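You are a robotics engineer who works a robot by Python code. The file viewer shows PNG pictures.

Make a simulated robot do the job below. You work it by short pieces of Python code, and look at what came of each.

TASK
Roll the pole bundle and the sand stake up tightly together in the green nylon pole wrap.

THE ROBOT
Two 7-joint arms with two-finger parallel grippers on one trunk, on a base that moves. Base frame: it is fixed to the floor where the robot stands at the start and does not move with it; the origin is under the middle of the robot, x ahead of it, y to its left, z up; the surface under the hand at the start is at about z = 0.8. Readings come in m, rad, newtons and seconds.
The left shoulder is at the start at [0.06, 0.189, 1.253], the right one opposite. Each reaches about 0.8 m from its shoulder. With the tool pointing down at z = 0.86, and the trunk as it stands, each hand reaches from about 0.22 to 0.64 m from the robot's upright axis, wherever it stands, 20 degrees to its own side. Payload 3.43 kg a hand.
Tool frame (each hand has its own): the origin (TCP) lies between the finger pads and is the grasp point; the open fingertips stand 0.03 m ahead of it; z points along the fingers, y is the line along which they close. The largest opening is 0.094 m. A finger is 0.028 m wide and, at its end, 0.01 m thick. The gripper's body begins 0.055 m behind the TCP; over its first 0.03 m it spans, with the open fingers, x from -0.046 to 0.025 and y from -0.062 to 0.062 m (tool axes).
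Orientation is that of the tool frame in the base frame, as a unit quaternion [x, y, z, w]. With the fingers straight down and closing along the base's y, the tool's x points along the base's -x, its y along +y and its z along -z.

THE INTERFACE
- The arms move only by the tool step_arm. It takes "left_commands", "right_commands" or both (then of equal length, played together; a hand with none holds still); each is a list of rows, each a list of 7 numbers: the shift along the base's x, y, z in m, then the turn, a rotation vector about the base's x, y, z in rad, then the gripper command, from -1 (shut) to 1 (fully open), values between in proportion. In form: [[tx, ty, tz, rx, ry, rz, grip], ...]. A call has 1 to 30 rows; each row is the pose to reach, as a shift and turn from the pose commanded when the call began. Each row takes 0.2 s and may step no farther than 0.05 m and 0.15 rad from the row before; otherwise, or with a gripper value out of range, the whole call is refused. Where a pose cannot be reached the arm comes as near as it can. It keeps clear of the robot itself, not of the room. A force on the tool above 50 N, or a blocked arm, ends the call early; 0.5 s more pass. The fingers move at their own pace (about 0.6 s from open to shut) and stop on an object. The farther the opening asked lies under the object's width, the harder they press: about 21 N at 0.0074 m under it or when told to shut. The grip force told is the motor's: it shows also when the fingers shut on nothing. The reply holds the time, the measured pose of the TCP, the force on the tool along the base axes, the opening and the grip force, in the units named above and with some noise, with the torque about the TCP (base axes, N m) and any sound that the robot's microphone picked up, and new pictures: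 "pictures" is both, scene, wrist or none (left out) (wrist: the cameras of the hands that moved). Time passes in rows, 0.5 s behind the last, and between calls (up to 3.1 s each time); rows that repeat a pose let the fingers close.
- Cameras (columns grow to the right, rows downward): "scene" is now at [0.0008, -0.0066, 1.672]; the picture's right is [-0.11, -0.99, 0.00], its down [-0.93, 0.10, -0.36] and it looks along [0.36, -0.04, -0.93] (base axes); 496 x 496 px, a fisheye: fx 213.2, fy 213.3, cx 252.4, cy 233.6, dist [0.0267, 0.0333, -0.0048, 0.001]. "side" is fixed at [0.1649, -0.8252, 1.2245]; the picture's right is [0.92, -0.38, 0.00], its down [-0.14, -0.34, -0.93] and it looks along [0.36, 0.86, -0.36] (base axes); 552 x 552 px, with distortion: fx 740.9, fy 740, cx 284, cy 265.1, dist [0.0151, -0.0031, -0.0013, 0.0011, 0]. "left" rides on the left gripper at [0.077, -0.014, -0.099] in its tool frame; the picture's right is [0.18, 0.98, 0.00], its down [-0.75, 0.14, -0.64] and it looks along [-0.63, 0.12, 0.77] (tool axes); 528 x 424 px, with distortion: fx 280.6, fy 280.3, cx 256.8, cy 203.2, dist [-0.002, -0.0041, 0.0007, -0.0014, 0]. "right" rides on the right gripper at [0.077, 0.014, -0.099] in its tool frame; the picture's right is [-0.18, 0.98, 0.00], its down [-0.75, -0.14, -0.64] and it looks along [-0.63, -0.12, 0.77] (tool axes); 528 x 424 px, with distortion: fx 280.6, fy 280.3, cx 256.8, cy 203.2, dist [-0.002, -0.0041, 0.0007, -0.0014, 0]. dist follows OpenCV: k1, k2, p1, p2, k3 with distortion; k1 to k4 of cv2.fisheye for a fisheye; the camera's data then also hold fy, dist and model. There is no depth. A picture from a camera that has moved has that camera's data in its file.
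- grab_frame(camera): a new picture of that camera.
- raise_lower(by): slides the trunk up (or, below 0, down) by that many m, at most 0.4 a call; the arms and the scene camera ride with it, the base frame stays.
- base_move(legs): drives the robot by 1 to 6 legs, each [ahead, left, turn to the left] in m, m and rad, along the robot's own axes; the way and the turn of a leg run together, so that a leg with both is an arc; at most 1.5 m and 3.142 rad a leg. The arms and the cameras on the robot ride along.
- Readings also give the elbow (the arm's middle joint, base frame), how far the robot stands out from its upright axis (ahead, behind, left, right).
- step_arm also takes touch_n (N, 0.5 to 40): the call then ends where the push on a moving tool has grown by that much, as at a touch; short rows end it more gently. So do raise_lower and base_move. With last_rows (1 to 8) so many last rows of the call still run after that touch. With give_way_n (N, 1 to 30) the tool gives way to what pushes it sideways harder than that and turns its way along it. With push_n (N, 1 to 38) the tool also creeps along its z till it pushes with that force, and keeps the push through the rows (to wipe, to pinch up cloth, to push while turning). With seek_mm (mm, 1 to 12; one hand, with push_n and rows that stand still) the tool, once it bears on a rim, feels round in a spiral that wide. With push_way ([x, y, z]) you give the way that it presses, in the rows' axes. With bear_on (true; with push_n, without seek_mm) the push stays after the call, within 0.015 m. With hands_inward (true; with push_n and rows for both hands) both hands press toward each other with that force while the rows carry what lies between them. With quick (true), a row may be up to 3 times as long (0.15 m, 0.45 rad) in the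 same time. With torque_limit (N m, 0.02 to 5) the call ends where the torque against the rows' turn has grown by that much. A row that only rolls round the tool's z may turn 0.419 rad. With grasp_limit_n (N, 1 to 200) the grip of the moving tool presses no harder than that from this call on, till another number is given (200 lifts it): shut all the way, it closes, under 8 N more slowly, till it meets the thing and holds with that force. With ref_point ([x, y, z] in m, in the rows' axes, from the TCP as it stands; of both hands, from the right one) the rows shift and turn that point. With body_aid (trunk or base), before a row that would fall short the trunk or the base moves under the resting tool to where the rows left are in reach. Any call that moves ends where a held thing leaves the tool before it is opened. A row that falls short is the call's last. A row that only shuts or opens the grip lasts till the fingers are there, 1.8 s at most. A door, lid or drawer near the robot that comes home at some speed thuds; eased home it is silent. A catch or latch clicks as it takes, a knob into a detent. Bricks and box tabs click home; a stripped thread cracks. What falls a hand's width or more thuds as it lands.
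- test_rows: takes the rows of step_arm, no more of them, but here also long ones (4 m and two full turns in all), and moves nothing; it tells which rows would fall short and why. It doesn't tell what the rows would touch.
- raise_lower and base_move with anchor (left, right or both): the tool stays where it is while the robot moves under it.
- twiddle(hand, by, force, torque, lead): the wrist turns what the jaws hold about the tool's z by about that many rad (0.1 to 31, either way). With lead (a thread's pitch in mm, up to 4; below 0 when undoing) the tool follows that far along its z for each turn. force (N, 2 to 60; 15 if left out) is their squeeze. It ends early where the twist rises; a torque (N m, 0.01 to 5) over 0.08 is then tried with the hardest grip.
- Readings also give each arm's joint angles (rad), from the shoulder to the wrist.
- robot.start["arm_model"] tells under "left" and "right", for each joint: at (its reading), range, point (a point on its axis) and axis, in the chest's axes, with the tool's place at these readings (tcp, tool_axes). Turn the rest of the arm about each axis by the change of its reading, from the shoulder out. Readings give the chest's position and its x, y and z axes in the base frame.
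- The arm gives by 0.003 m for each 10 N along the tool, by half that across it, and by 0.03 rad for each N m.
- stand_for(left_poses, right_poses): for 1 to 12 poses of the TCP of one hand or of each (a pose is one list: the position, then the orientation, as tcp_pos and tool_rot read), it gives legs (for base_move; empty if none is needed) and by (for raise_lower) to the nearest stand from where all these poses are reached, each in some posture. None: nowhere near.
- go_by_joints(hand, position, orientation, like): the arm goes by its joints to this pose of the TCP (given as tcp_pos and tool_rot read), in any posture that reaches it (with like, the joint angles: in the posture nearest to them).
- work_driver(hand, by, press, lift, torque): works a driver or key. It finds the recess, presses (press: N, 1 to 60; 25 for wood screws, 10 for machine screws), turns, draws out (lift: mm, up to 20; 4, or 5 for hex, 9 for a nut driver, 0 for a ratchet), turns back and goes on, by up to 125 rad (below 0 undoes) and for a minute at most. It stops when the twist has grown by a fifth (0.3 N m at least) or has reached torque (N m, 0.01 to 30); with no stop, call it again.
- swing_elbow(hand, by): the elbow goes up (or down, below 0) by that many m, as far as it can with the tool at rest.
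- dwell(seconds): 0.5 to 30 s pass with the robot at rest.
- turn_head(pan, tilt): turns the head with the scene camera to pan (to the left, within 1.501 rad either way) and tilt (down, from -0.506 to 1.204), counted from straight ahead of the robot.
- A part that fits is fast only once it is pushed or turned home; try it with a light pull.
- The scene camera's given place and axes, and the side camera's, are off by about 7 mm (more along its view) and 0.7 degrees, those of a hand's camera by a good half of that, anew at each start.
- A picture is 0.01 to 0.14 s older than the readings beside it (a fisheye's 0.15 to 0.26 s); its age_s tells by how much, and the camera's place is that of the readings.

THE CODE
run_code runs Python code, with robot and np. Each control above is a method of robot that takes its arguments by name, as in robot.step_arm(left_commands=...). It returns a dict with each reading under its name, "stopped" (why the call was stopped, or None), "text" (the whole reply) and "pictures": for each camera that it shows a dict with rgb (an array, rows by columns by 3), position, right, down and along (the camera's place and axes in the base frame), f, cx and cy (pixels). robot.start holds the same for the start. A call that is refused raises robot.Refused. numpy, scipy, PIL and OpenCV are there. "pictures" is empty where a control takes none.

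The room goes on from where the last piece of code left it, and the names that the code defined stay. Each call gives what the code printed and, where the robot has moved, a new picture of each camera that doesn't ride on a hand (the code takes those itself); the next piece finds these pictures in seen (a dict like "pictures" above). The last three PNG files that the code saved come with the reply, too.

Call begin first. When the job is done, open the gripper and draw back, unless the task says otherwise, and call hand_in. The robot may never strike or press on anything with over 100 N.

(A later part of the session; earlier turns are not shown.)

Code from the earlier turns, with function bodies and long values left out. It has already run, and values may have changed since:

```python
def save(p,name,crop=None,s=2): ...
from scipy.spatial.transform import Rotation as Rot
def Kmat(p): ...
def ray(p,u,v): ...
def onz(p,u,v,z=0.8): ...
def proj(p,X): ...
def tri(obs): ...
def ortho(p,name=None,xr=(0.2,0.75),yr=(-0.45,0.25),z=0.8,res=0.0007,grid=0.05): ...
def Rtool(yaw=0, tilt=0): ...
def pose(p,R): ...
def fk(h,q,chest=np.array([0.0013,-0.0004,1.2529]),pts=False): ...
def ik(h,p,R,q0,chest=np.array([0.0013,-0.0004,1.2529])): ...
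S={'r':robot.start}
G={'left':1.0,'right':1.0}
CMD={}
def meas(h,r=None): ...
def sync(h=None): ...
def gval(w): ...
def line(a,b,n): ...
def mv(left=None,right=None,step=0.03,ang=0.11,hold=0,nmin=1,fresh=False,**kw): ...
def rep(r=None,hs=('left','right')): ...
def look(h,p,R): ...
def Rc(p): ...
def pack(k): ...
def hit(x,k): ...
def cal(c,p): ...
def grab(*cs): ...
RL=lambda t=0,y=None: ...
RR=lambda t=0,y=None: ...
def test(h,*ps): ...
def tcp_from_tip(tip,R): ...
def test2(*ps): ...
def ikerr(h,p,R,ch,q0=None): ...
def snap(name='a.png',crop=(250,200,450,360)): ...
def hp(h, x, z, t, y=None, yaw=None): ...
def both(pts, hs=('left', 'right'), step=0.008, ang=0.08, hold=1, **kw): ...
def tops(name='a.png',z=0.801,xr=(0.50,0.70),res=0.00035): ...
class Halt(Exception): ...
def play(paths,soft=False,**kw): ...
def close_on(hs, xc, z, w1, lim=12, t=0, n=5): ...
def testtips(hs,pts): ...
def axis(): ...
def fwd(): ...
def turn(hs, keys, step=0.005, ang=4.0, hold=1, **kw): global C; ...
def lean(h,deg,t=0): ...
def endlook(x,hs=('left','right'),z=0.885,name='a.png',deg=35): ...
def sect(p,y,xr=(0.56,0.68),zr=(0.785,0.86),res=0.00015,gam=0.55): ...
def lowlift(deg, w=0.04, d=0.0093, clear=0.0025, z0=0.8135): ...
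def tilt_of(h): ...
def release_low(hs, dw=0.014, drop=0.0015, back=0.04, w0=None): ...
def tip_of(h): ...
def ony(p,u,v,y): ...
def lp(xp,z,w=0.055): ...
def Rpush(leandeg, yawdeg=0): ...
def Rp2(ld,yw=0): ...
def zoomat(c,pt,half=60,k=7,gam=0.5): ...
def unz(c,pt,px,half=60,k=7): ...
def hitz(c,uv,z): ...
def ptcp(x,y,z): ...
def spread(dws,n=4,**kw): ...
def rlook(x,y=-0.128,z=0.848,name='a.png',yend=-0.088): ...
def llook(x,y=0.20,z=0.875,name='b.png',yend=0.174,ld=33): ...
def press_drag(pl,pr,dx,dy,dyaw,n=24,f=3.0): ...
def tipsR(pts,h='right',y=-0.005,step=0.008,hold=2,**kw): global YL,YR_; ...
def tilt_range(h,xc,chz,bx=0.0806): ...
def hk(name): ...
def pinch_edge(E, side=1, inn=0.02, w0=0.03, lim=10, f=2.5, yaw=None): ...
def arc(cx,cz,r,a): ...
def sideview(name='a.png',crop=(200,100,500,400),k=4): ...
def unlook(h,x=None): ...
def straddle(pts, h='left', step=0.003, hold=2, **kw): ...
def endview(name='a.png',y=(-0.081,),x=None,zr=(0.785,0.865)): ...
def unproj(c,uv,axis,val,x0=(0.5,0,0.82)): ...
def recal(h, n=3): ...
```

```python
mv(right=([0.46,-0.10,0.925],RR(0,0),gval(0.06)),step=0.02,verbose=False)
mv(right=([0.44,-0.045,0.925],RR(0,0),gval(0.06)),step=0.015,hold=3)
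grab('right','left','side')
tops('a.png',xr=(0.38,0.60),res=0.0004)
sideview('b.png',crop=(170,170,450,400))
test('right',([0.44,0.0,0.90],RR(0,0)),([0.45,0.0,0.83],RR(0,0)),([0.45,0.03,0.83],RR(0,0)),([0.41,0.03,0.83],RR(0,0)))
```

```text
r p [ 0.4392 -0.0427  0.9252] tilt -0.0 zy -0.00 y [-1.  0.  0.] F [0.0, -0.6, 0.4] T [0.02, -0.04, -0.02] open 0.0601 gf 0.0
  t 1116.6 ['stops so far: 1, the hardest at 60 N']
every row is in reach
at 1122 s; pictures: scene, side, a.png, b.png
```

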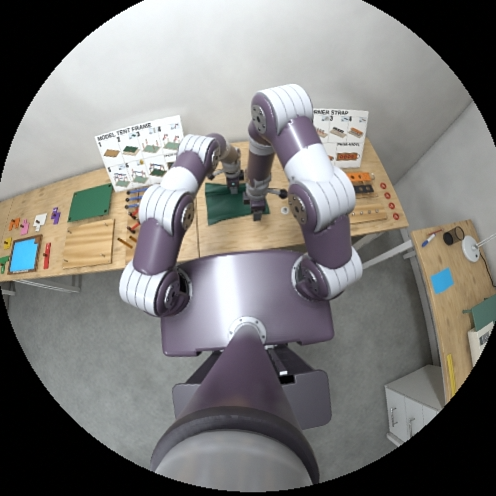

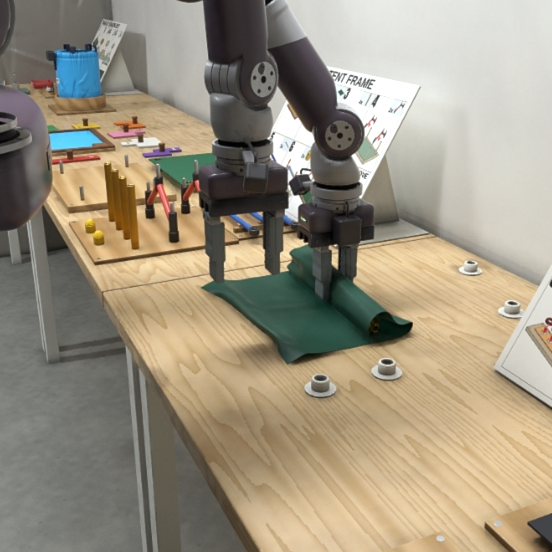

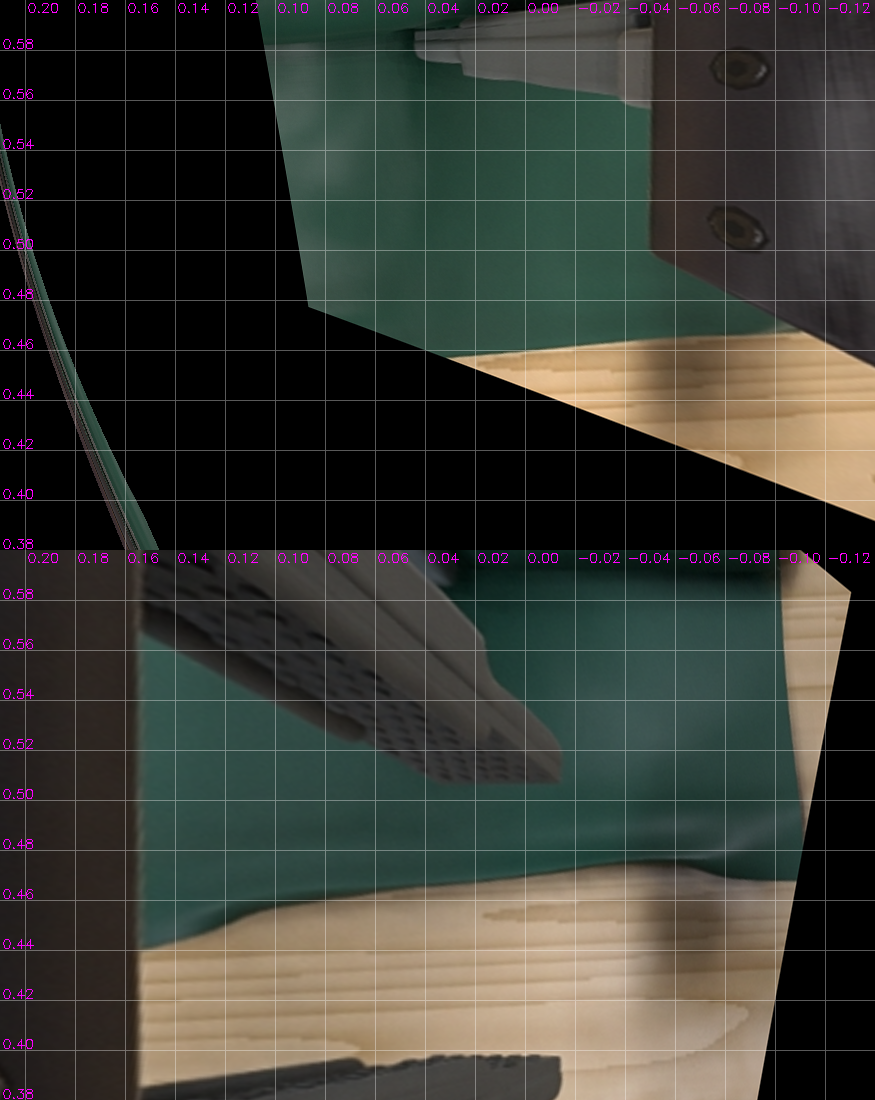

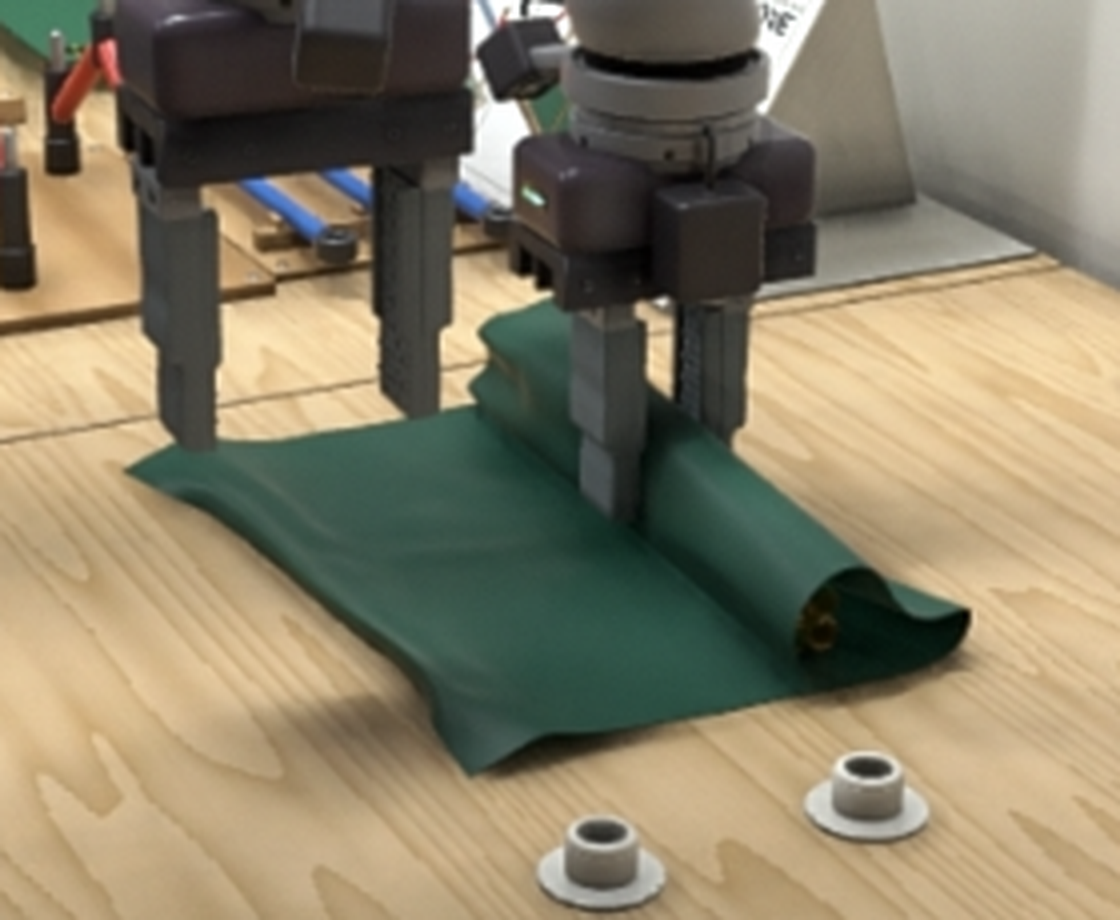

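```python
def press_drag1(h,xy,d,f=3.0,n=12,w=0.02,R=None,up=0.03):
    R=(RL if h=='left' else RR)(0,0) if R is None else R
    mv(**{h:([*xy,0.86],R,gval(w))},step=0.015,hold=1,verbose=False)
    mv(**{h:([*xy,0.842],R,gval(w))},step=0.006,hold=1,verbose=False)
    mv(**{h:([*xy,0.832],R,gval(w))},step=0.003,hold=1,verbose=False)
    play({h:[(CMD[h][0],CMD[h][1],G[h])]*5},push_n=f,verbose=False)
    p0=CMD[h][0]
    play({h:[(p0+np.array([*d,0])*min(k/n,1),CMD[h][1],G[h]) for k in range(1,n+3)]},push_n=f)
    print('left F',S['r']['left_ft_force'])
    if up: mv(**{h:(CMD[h][0]+[0,0,up],None,None)},step=0.008,verbose=False)
mv(right=([0.47,-0.075,0.90],RR(0,0),gval(0.02)),step=0.015,verbose=False)
press_drag1('right',(0.515,-0.073),(-0.035,0))
mv(right=([0.43,-0.075,0.92],RR(0,0),gval(0.06)),step=0.015,hold=2,verbose=False)
grab('right','left','side')
tops('a.png',xr=(0.38,0.60),res=0.0004)
sideview('b.png',crop=(170,170,450,400))
```

```text
r p [ 0.4798 -0.0713  0.8313] tilt -0.0 zy -0.00 y [-1. -0.  0.] F [2.1, 0.3, 3.2] T [-0.01, -0.07, -0.02] open 0.02 gf 0.1
  t 1137.0 ['stops so far: 1, the hardest at 60 N']
left F [-0.3, -0.5, 0.3]
at 1143 s; pictures: scene, side, a.png, b.png
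```

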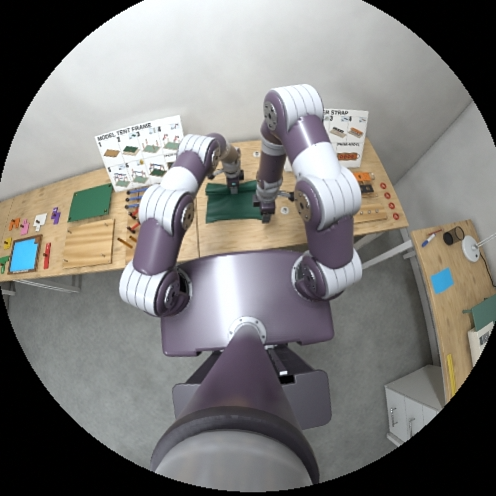

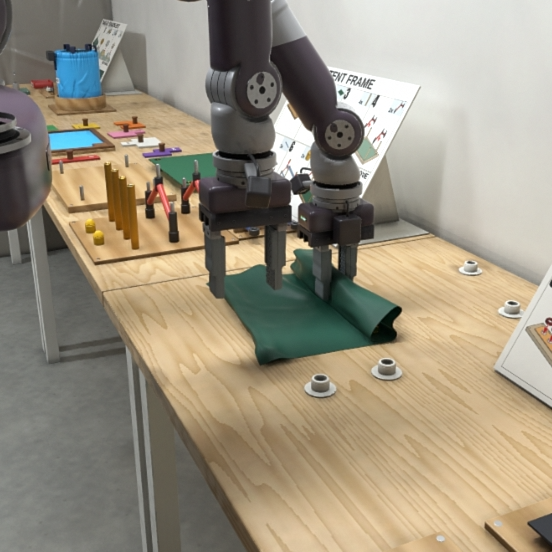

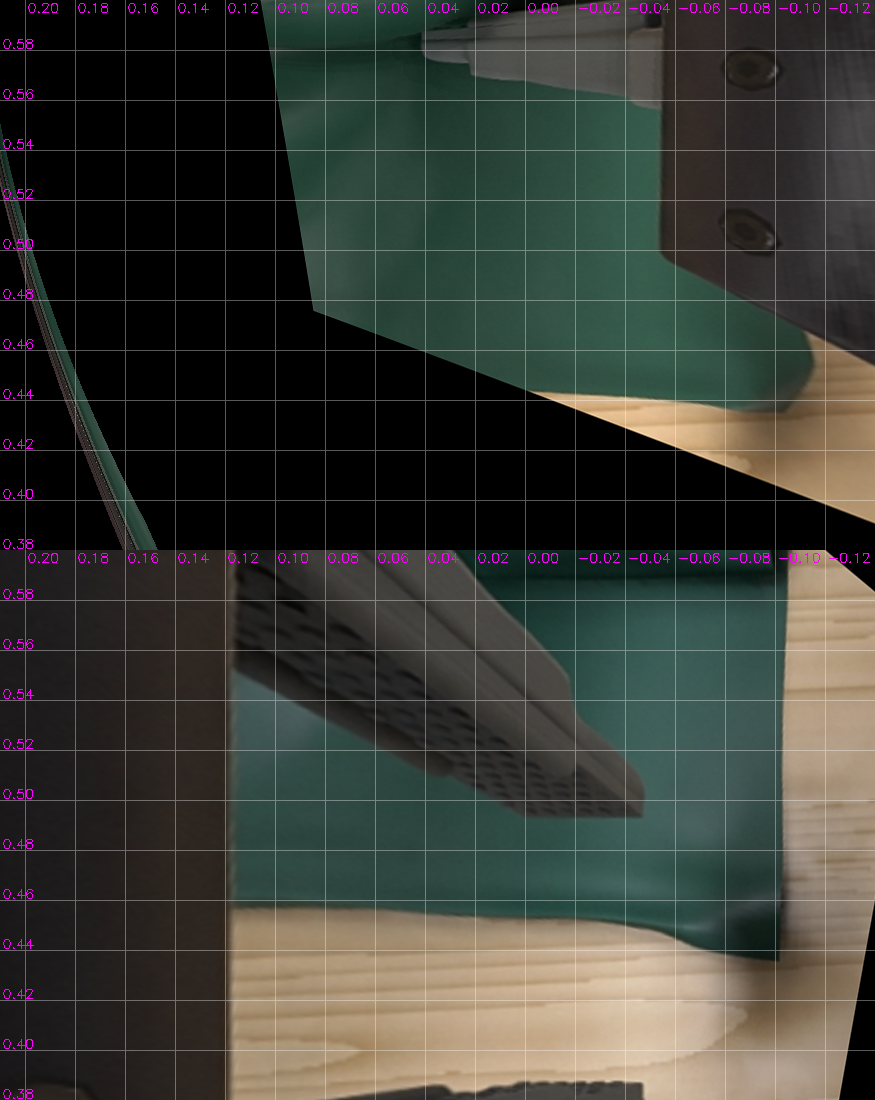

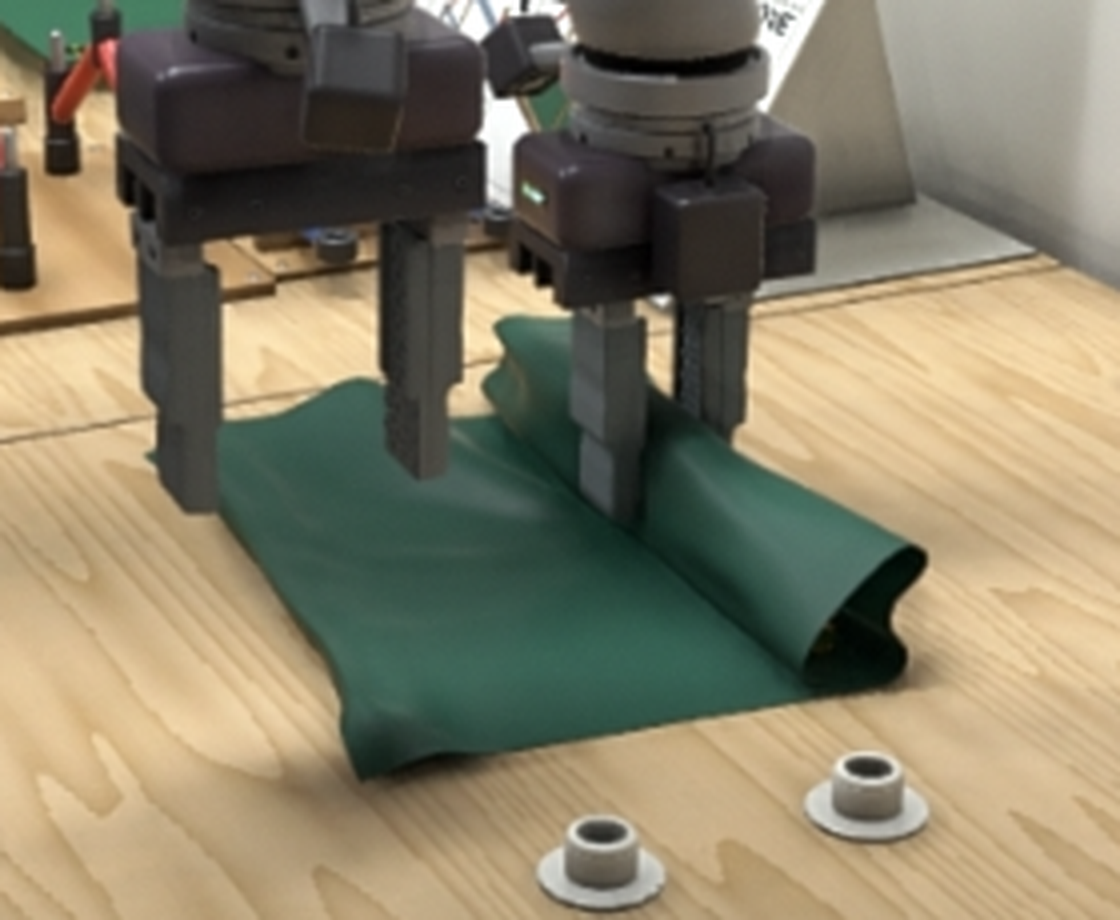

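```python
mv(right=([0.445,0.031,0.89],RR(0,0),gval(0.034)),step=0.015,hold=1,verbose=False)
pinch_edge({'right':(0.452,0.031)},inn=0.019,w0=0.034,lim=12,yaw=0)
mv(right=(CMD['right'][0]+[-0.004,0,0.004],None,None),step=0.003,hold=2)
print(S['r']['left_ft_force'],S['r']['left_tcp_pos'])
snap('b.png',crop=(170,200,450,400))
```

```text
r p [0.4697 0.0303 0.8307] tilt 0.2 zy -0.00 y [-1.  0.  0.] F [-0.6, 0.1, 3.0] T [0.02, 0.01, 0.02] open 0.0017 gf 12.0
  t 1153.7 ['stops so far: 1, the hardest at 60 N']
r p [0.4655 0.0308 0.8349] tilt 0.2 zy -0.00 y [-1.  0.  0.] F [0.4, -0.1, -0.6] T [0.01, -0.05, -0.03] open 0.0017 gf 11.8
  t 1154.6 ['stops so far: 1, the hardest at 60 N']
[-1.0, 0.5, -0.4] [0.6008, 0.035, 0.8409]
at 1155 s; pictures: scene, side, b.png
```

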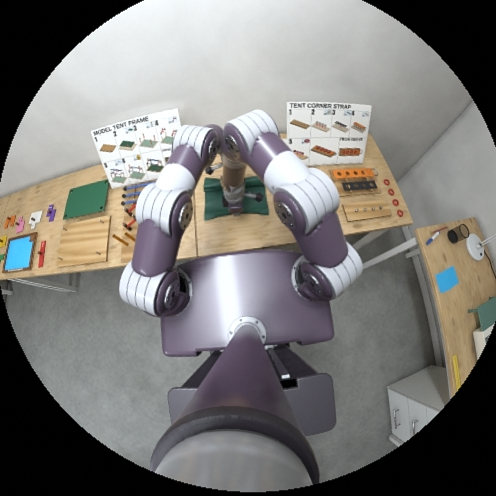

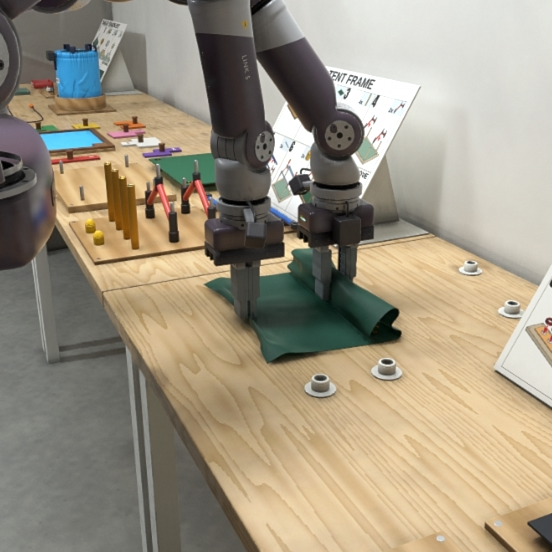

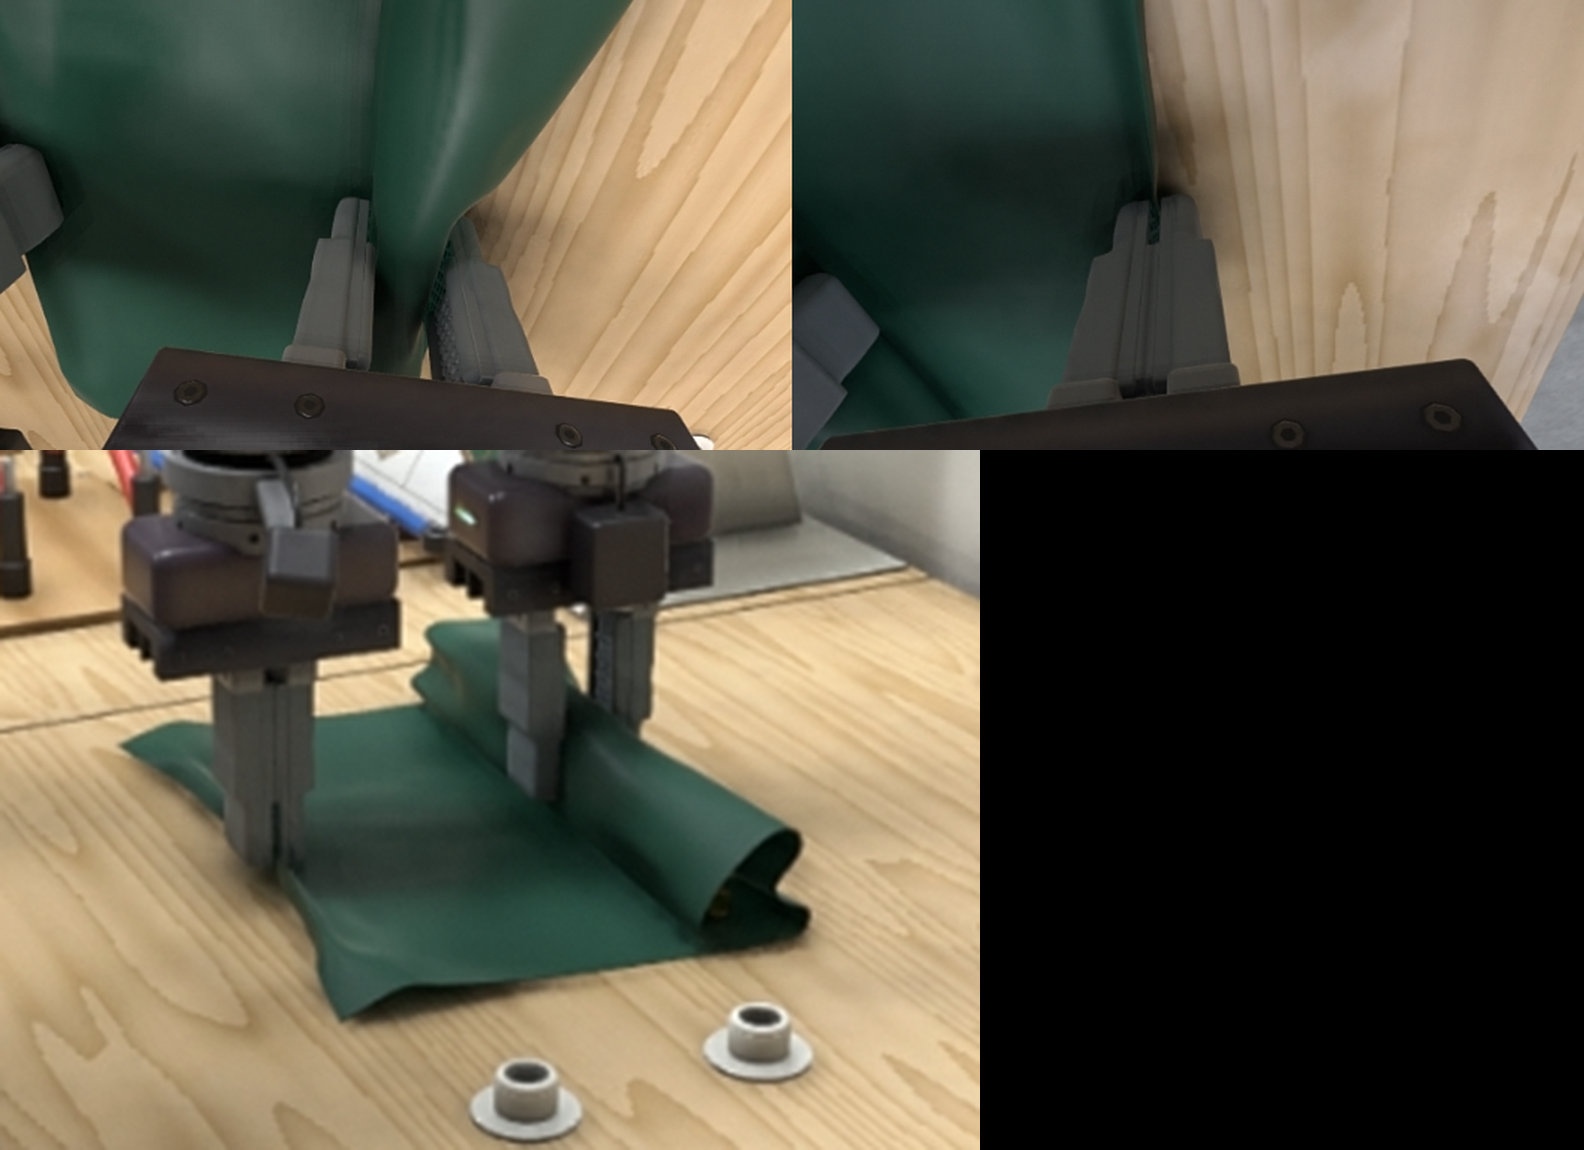

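```python
p=CMD['right'][0]
mv(right=(p+[-0.05,0,0],None,None),step=0.002,touch_n=2.5)
r=robot.dwell(seconds=0.8); S['r']=r; print(r['left_ft_force'],r['right_ft_force'],r['right_tcp_pos'])
snap('b.png',crop=(170,200,450,400))
```

```text
!! ended early/off 0.034
r p [0.4496 0.0322 0.8361] tilt 0.1 zy -0.00 y [-1.  0.  0.] F [1.8, 0.2, 0.6] T [0.01, -0.03, -0.03] open 0.0017 gf 12.3
  t 1157.2 ['stops so far: 1, the hardest at 60 N', "stopped in row 10 (right hand): the force on the tool changed by as much as was asked; the commanded pose now lies on the row's line, as far along as the tool got"]
[-0.6, -0.3, 0.9] [1.3, -0.4, 0.3] [0.4497, 0.0317, 0.8356]
at 1158 s; pictures: scene, side, b.png
```

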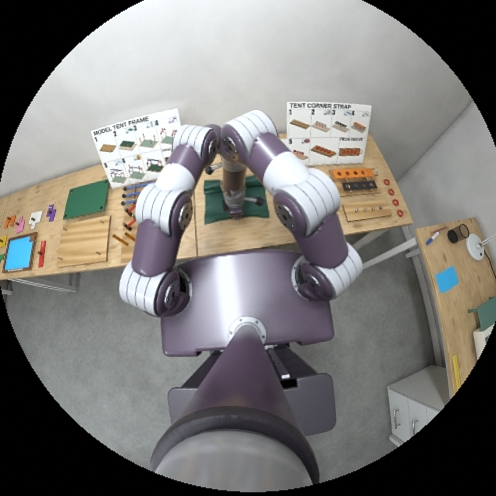

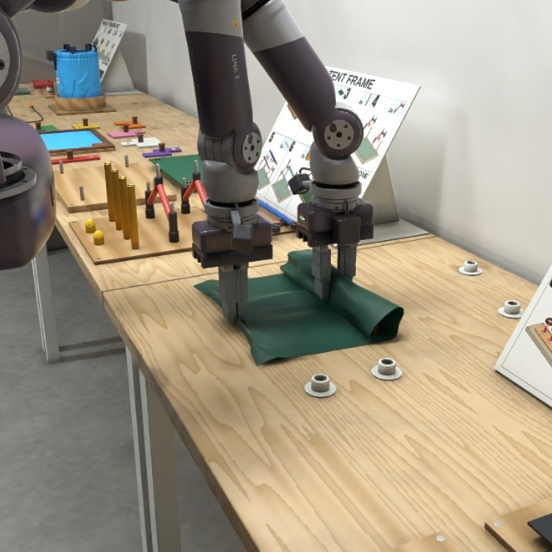

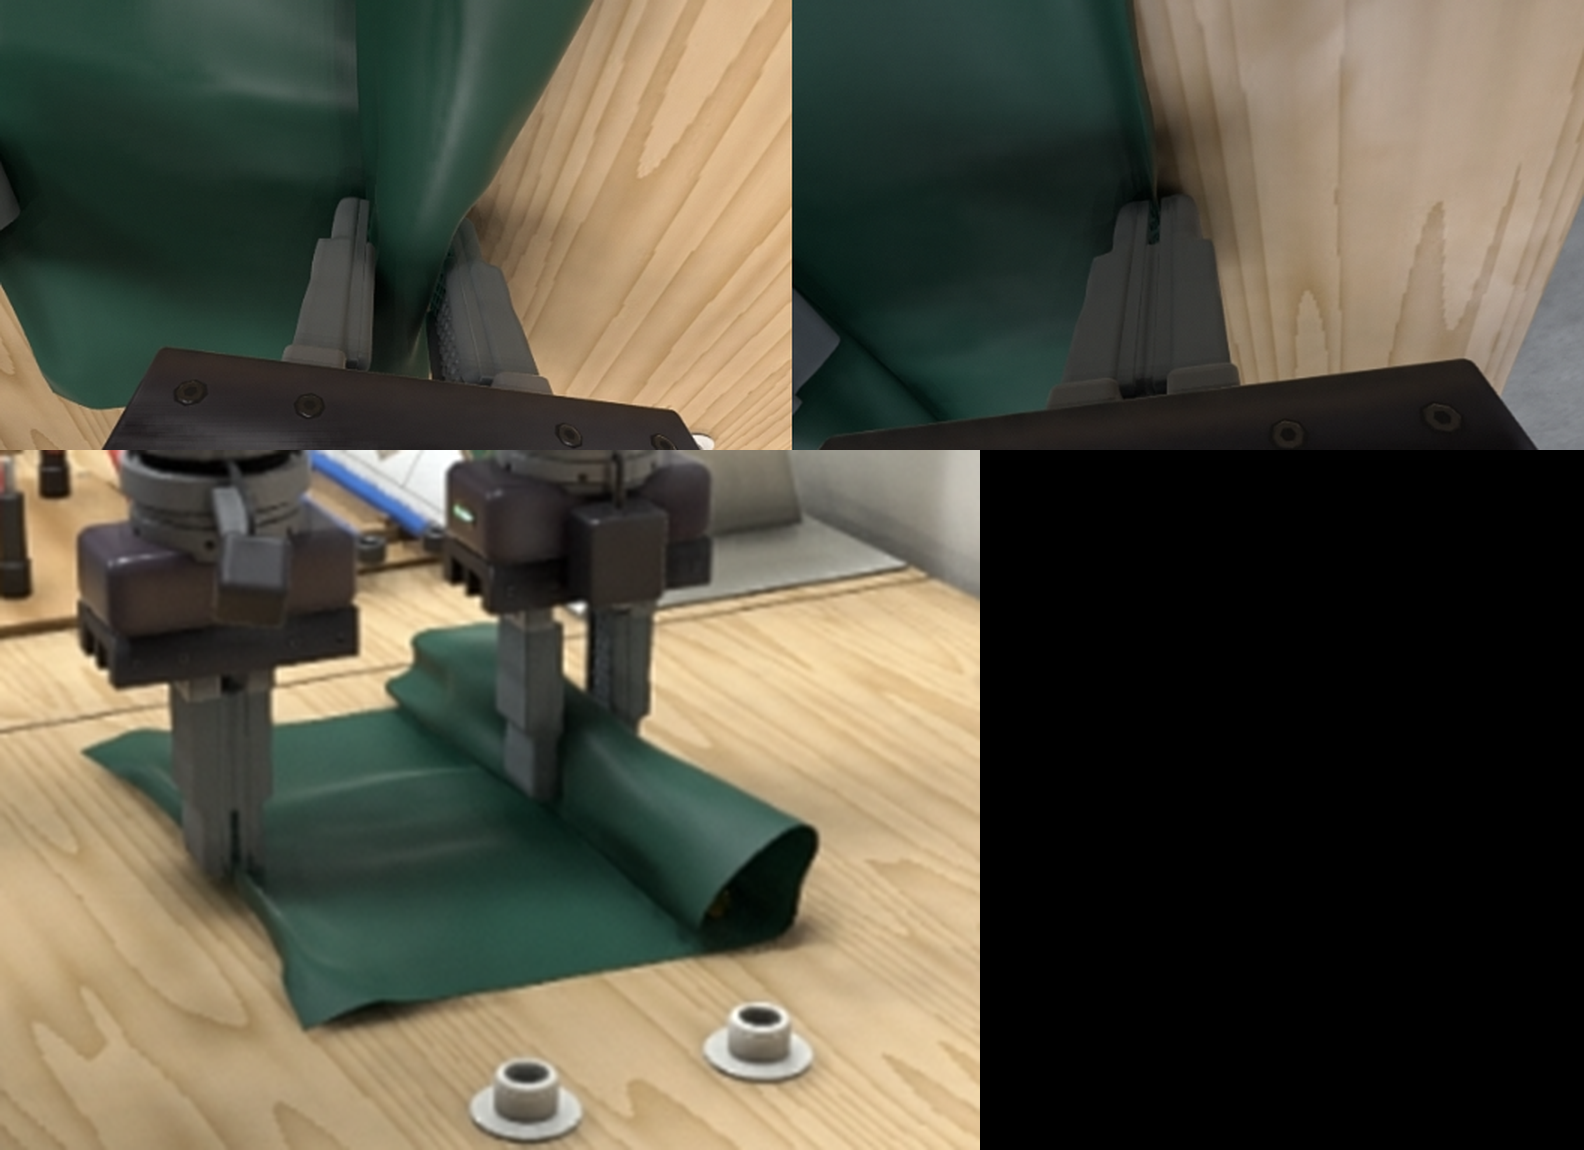

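```python
def forces():
    r=robot.dwell(seconds=0.8); S['r']=r; print('L',r['left_ft_force'],'R',r['right_ft_force'],'xR',r['right_tcp_pos'][0],'open',r['left_opening'],r['right_opening'])
for i in range(2):
    mv(right=(CMD['right'][0]+[-0.003,0,0],None,None),step=0.001,hold=1,verbose=False); forces()
snap('b.png',crop=(170,200,450,400))
```

```text
L [-0.7, 0.7, 2.8] R [1.9, -1.1, -0.5] xR 0.4462 open 0.0254 0.0017
L [-1.2, 0.1, 3.8] R [1.4, 0.1, 1.5] xR 0.4436 open 0.0256 0.0017
at 1162 s; pictures: scene, side, b.png
```

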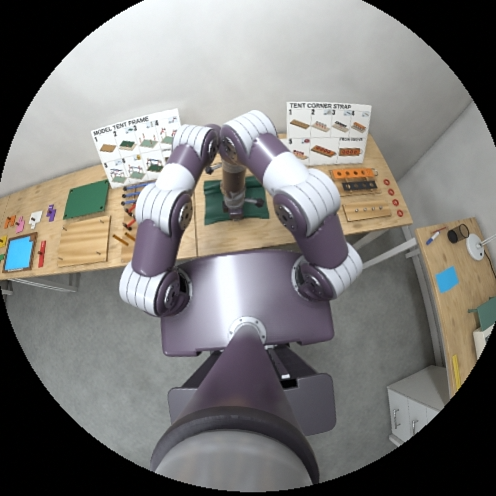

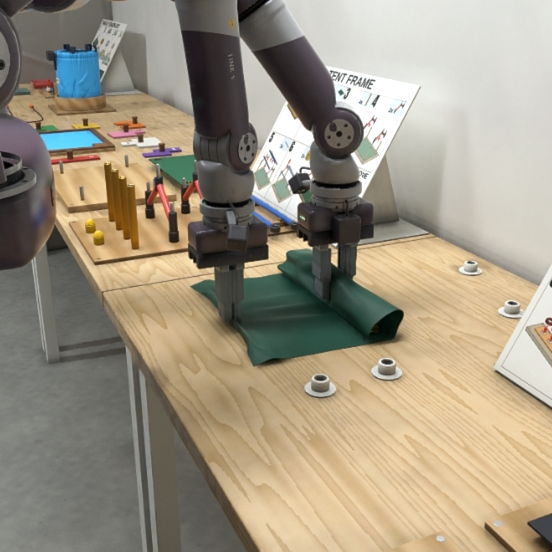

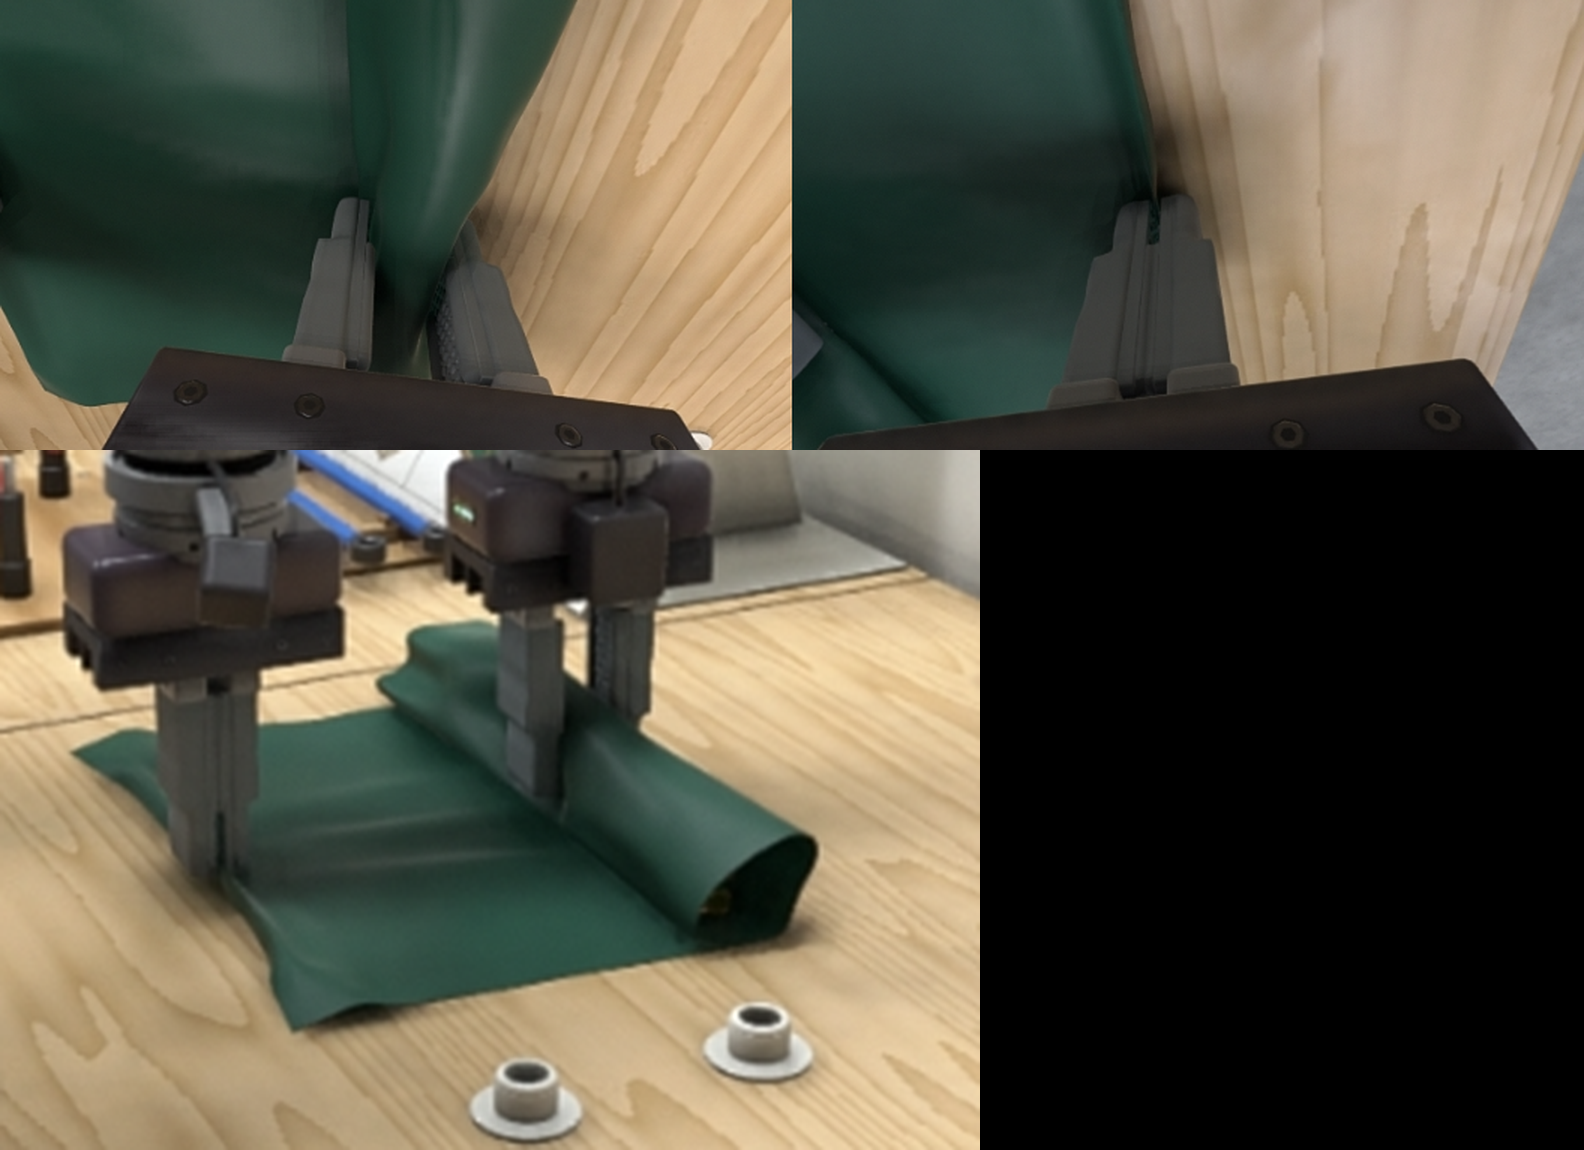

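```python
mv(left=(CMD['left'][0]+[0,0,0.004],None,None),step=0.001,hold=1); forces()
snap('b.png',crop=(170,200,450,400))
```

```text
l p [0.6004 0.0339 0.8465] tilt -0.3 zy -0.00 y [ 1.   -0.01  0.01] F [-0.9, 0.0, -0.8] T [0.01, 0.04, 0.0] open 0.0253 gf 12.4
  t 1163.5 ['stops so far: 1, the hardest at 60 N']
L [0.2, 0.0, -0.8] R [0.2, -0.2, -0.5] xR 0.4435 open 0.0253 0.0017
at 1164 s; pictures: scene, side, b.png
```

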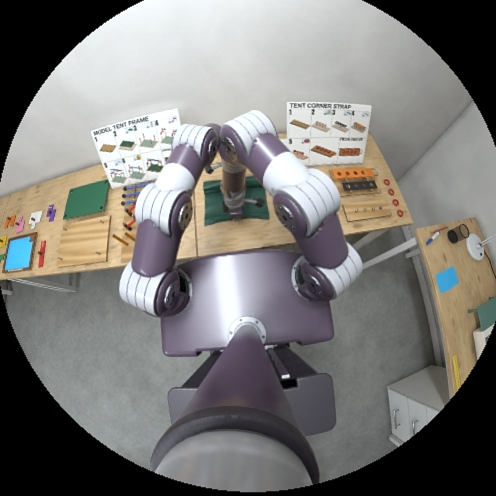

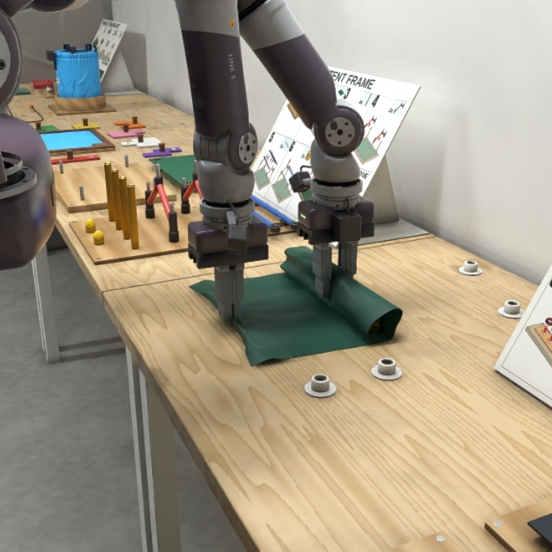

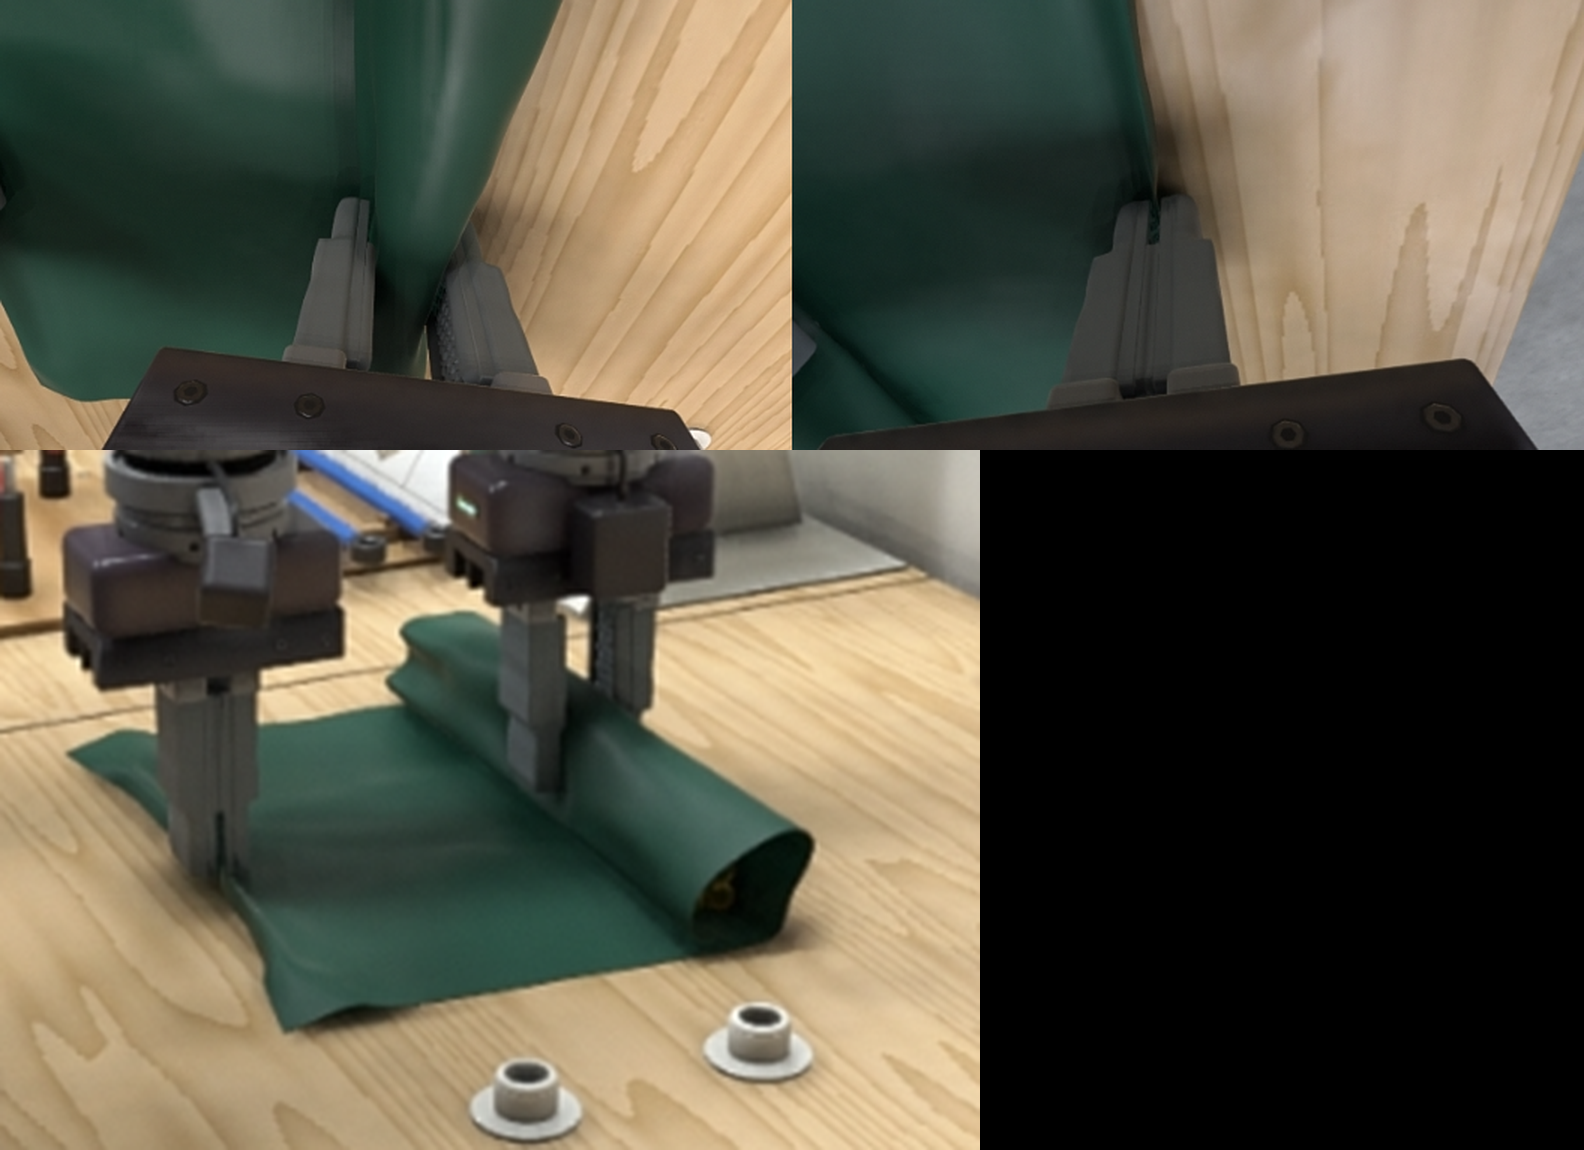

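```python
p=CMD['right'][0]
mv(right=(p+[-0.04,0,0],None,None),step=0.0015,touch_n=2.0)
forces()
snap('b.png',crop=(170,200,450,400))
```

```text
!! ended early/off 0.0355
r p [0.4391 0.0317 0.8353] tilt 0.2 zy -0.00 y [-1.  0.  0.] F [1.4, -0.2, -0.4] T [0.0, -0.02, 0.02] open 0.0017 gf 11.9
  t 1165.9 ['stops so far: 1, the hardest at 60 N', "stopped in row 5 (right hand): the force on the tool changed by as much as was asked; the commanded pose now lies on the row's line, as far along as the tool got"]
L [-1.7, 0.0, 0.1] R [1.1, -0.1, -1.1] xR 0.4392 open 0.0253 0.0017
at 1167 s; pictures: scene, side, b.png
```

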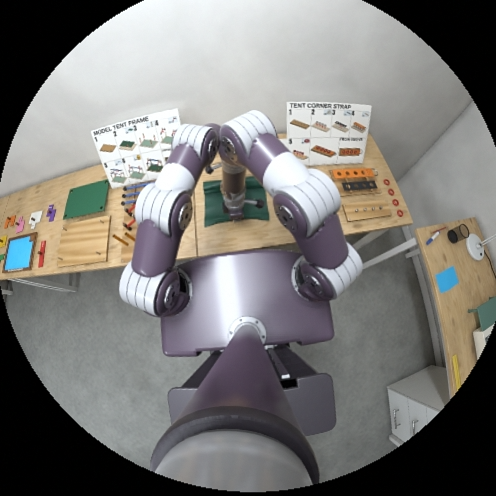

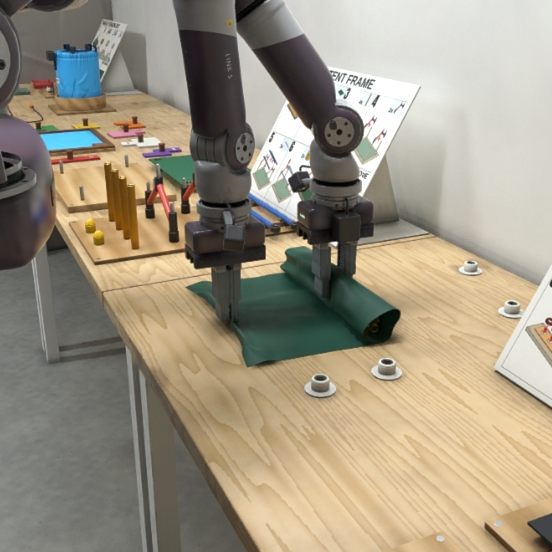

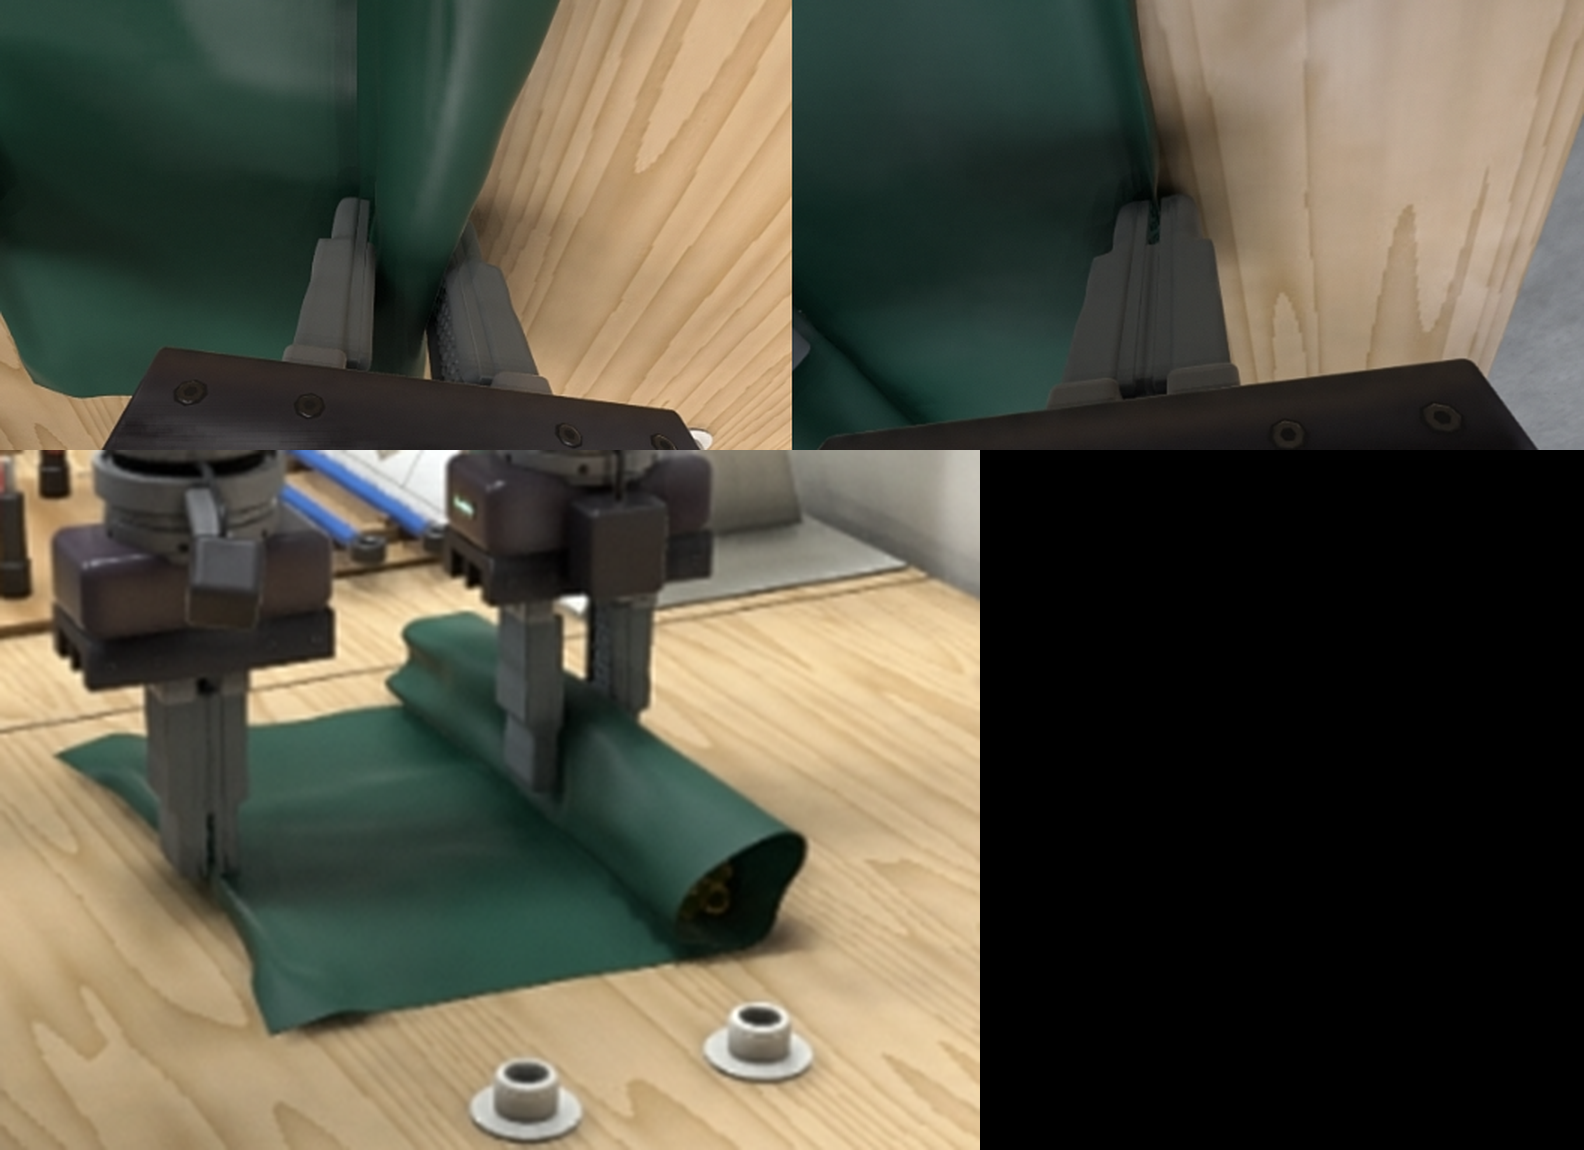

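```python
mv(left=(CMD['left'][0]+[0,0,-0.009],None,None),step=0.001,touch_n=2.0); forces()
p,R=CMD['right']
mv(right=(p+[0.002,0,0.003],R,gval(0.01)),step=0.002,hold=1,verbose=False)
mv(right=(p+[0.0,0,0.008],R,gval(0.03)),step=0.002,hold=2,verbose=False)
mv(right=([0.44,0.0,0.91],R,gval(0.05)),step=0.012,verbose=False)
mv(right=([0.47,-0.11,0.92],RR(0,0),1),step=0.02,verbose=False)
def rlook2(x,y=-0.14,z=0.850,ld=42):
    R=Rot.from_rotvec([np.radians(ld),0,0])*RR(0,0)
    mv(right=([x,y+0.01,0.905],RR(0,0),1),step=0.015,ang=0.06,verbose=False)
    mv(right=([x,y,0.885],R,1),step=0.015,ang=0.06,verbose=False)
    mv(right=([x,y,z],R,1),step=0.012,hold=3,verbose=False)
def runlook():
    p,R=CMD['right']
    mv(right=([p[0],p[1],0.885],R,1),step=0.012,verbose=False)
    mv(right=([p[0],p[1]+0.01,0.91],RR(0,0),1),step=0.015,ang=0.06,verbose=False)
rlook2(0.61)
endview(x=0.60)
```

```text
!! ended early/off 0.0095
l p [0.5982 0.0334 0.8448] tilt -0.3 zy -0.00 y [ 1.   -0.01  0.01] F [-1.4, -0.5, 0.1] T [0.05, 0.03, -0.01] open 0.0253 gf 11.7
  t 1168.6 ['stops so far: 1, the hardest at 60 N', "stopped in row 4 (left hand): the force on the tool changed by as much as was asked; the commanded pose now lies on the row's line, as far along as the tool got"]
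L [-1.9, 0.2, 1.0] R [2.4, 0.3, 0.2] xR 0.4394 open 0.0253 0.0017
at 1182 s; pictures: scene, side, a.png
```

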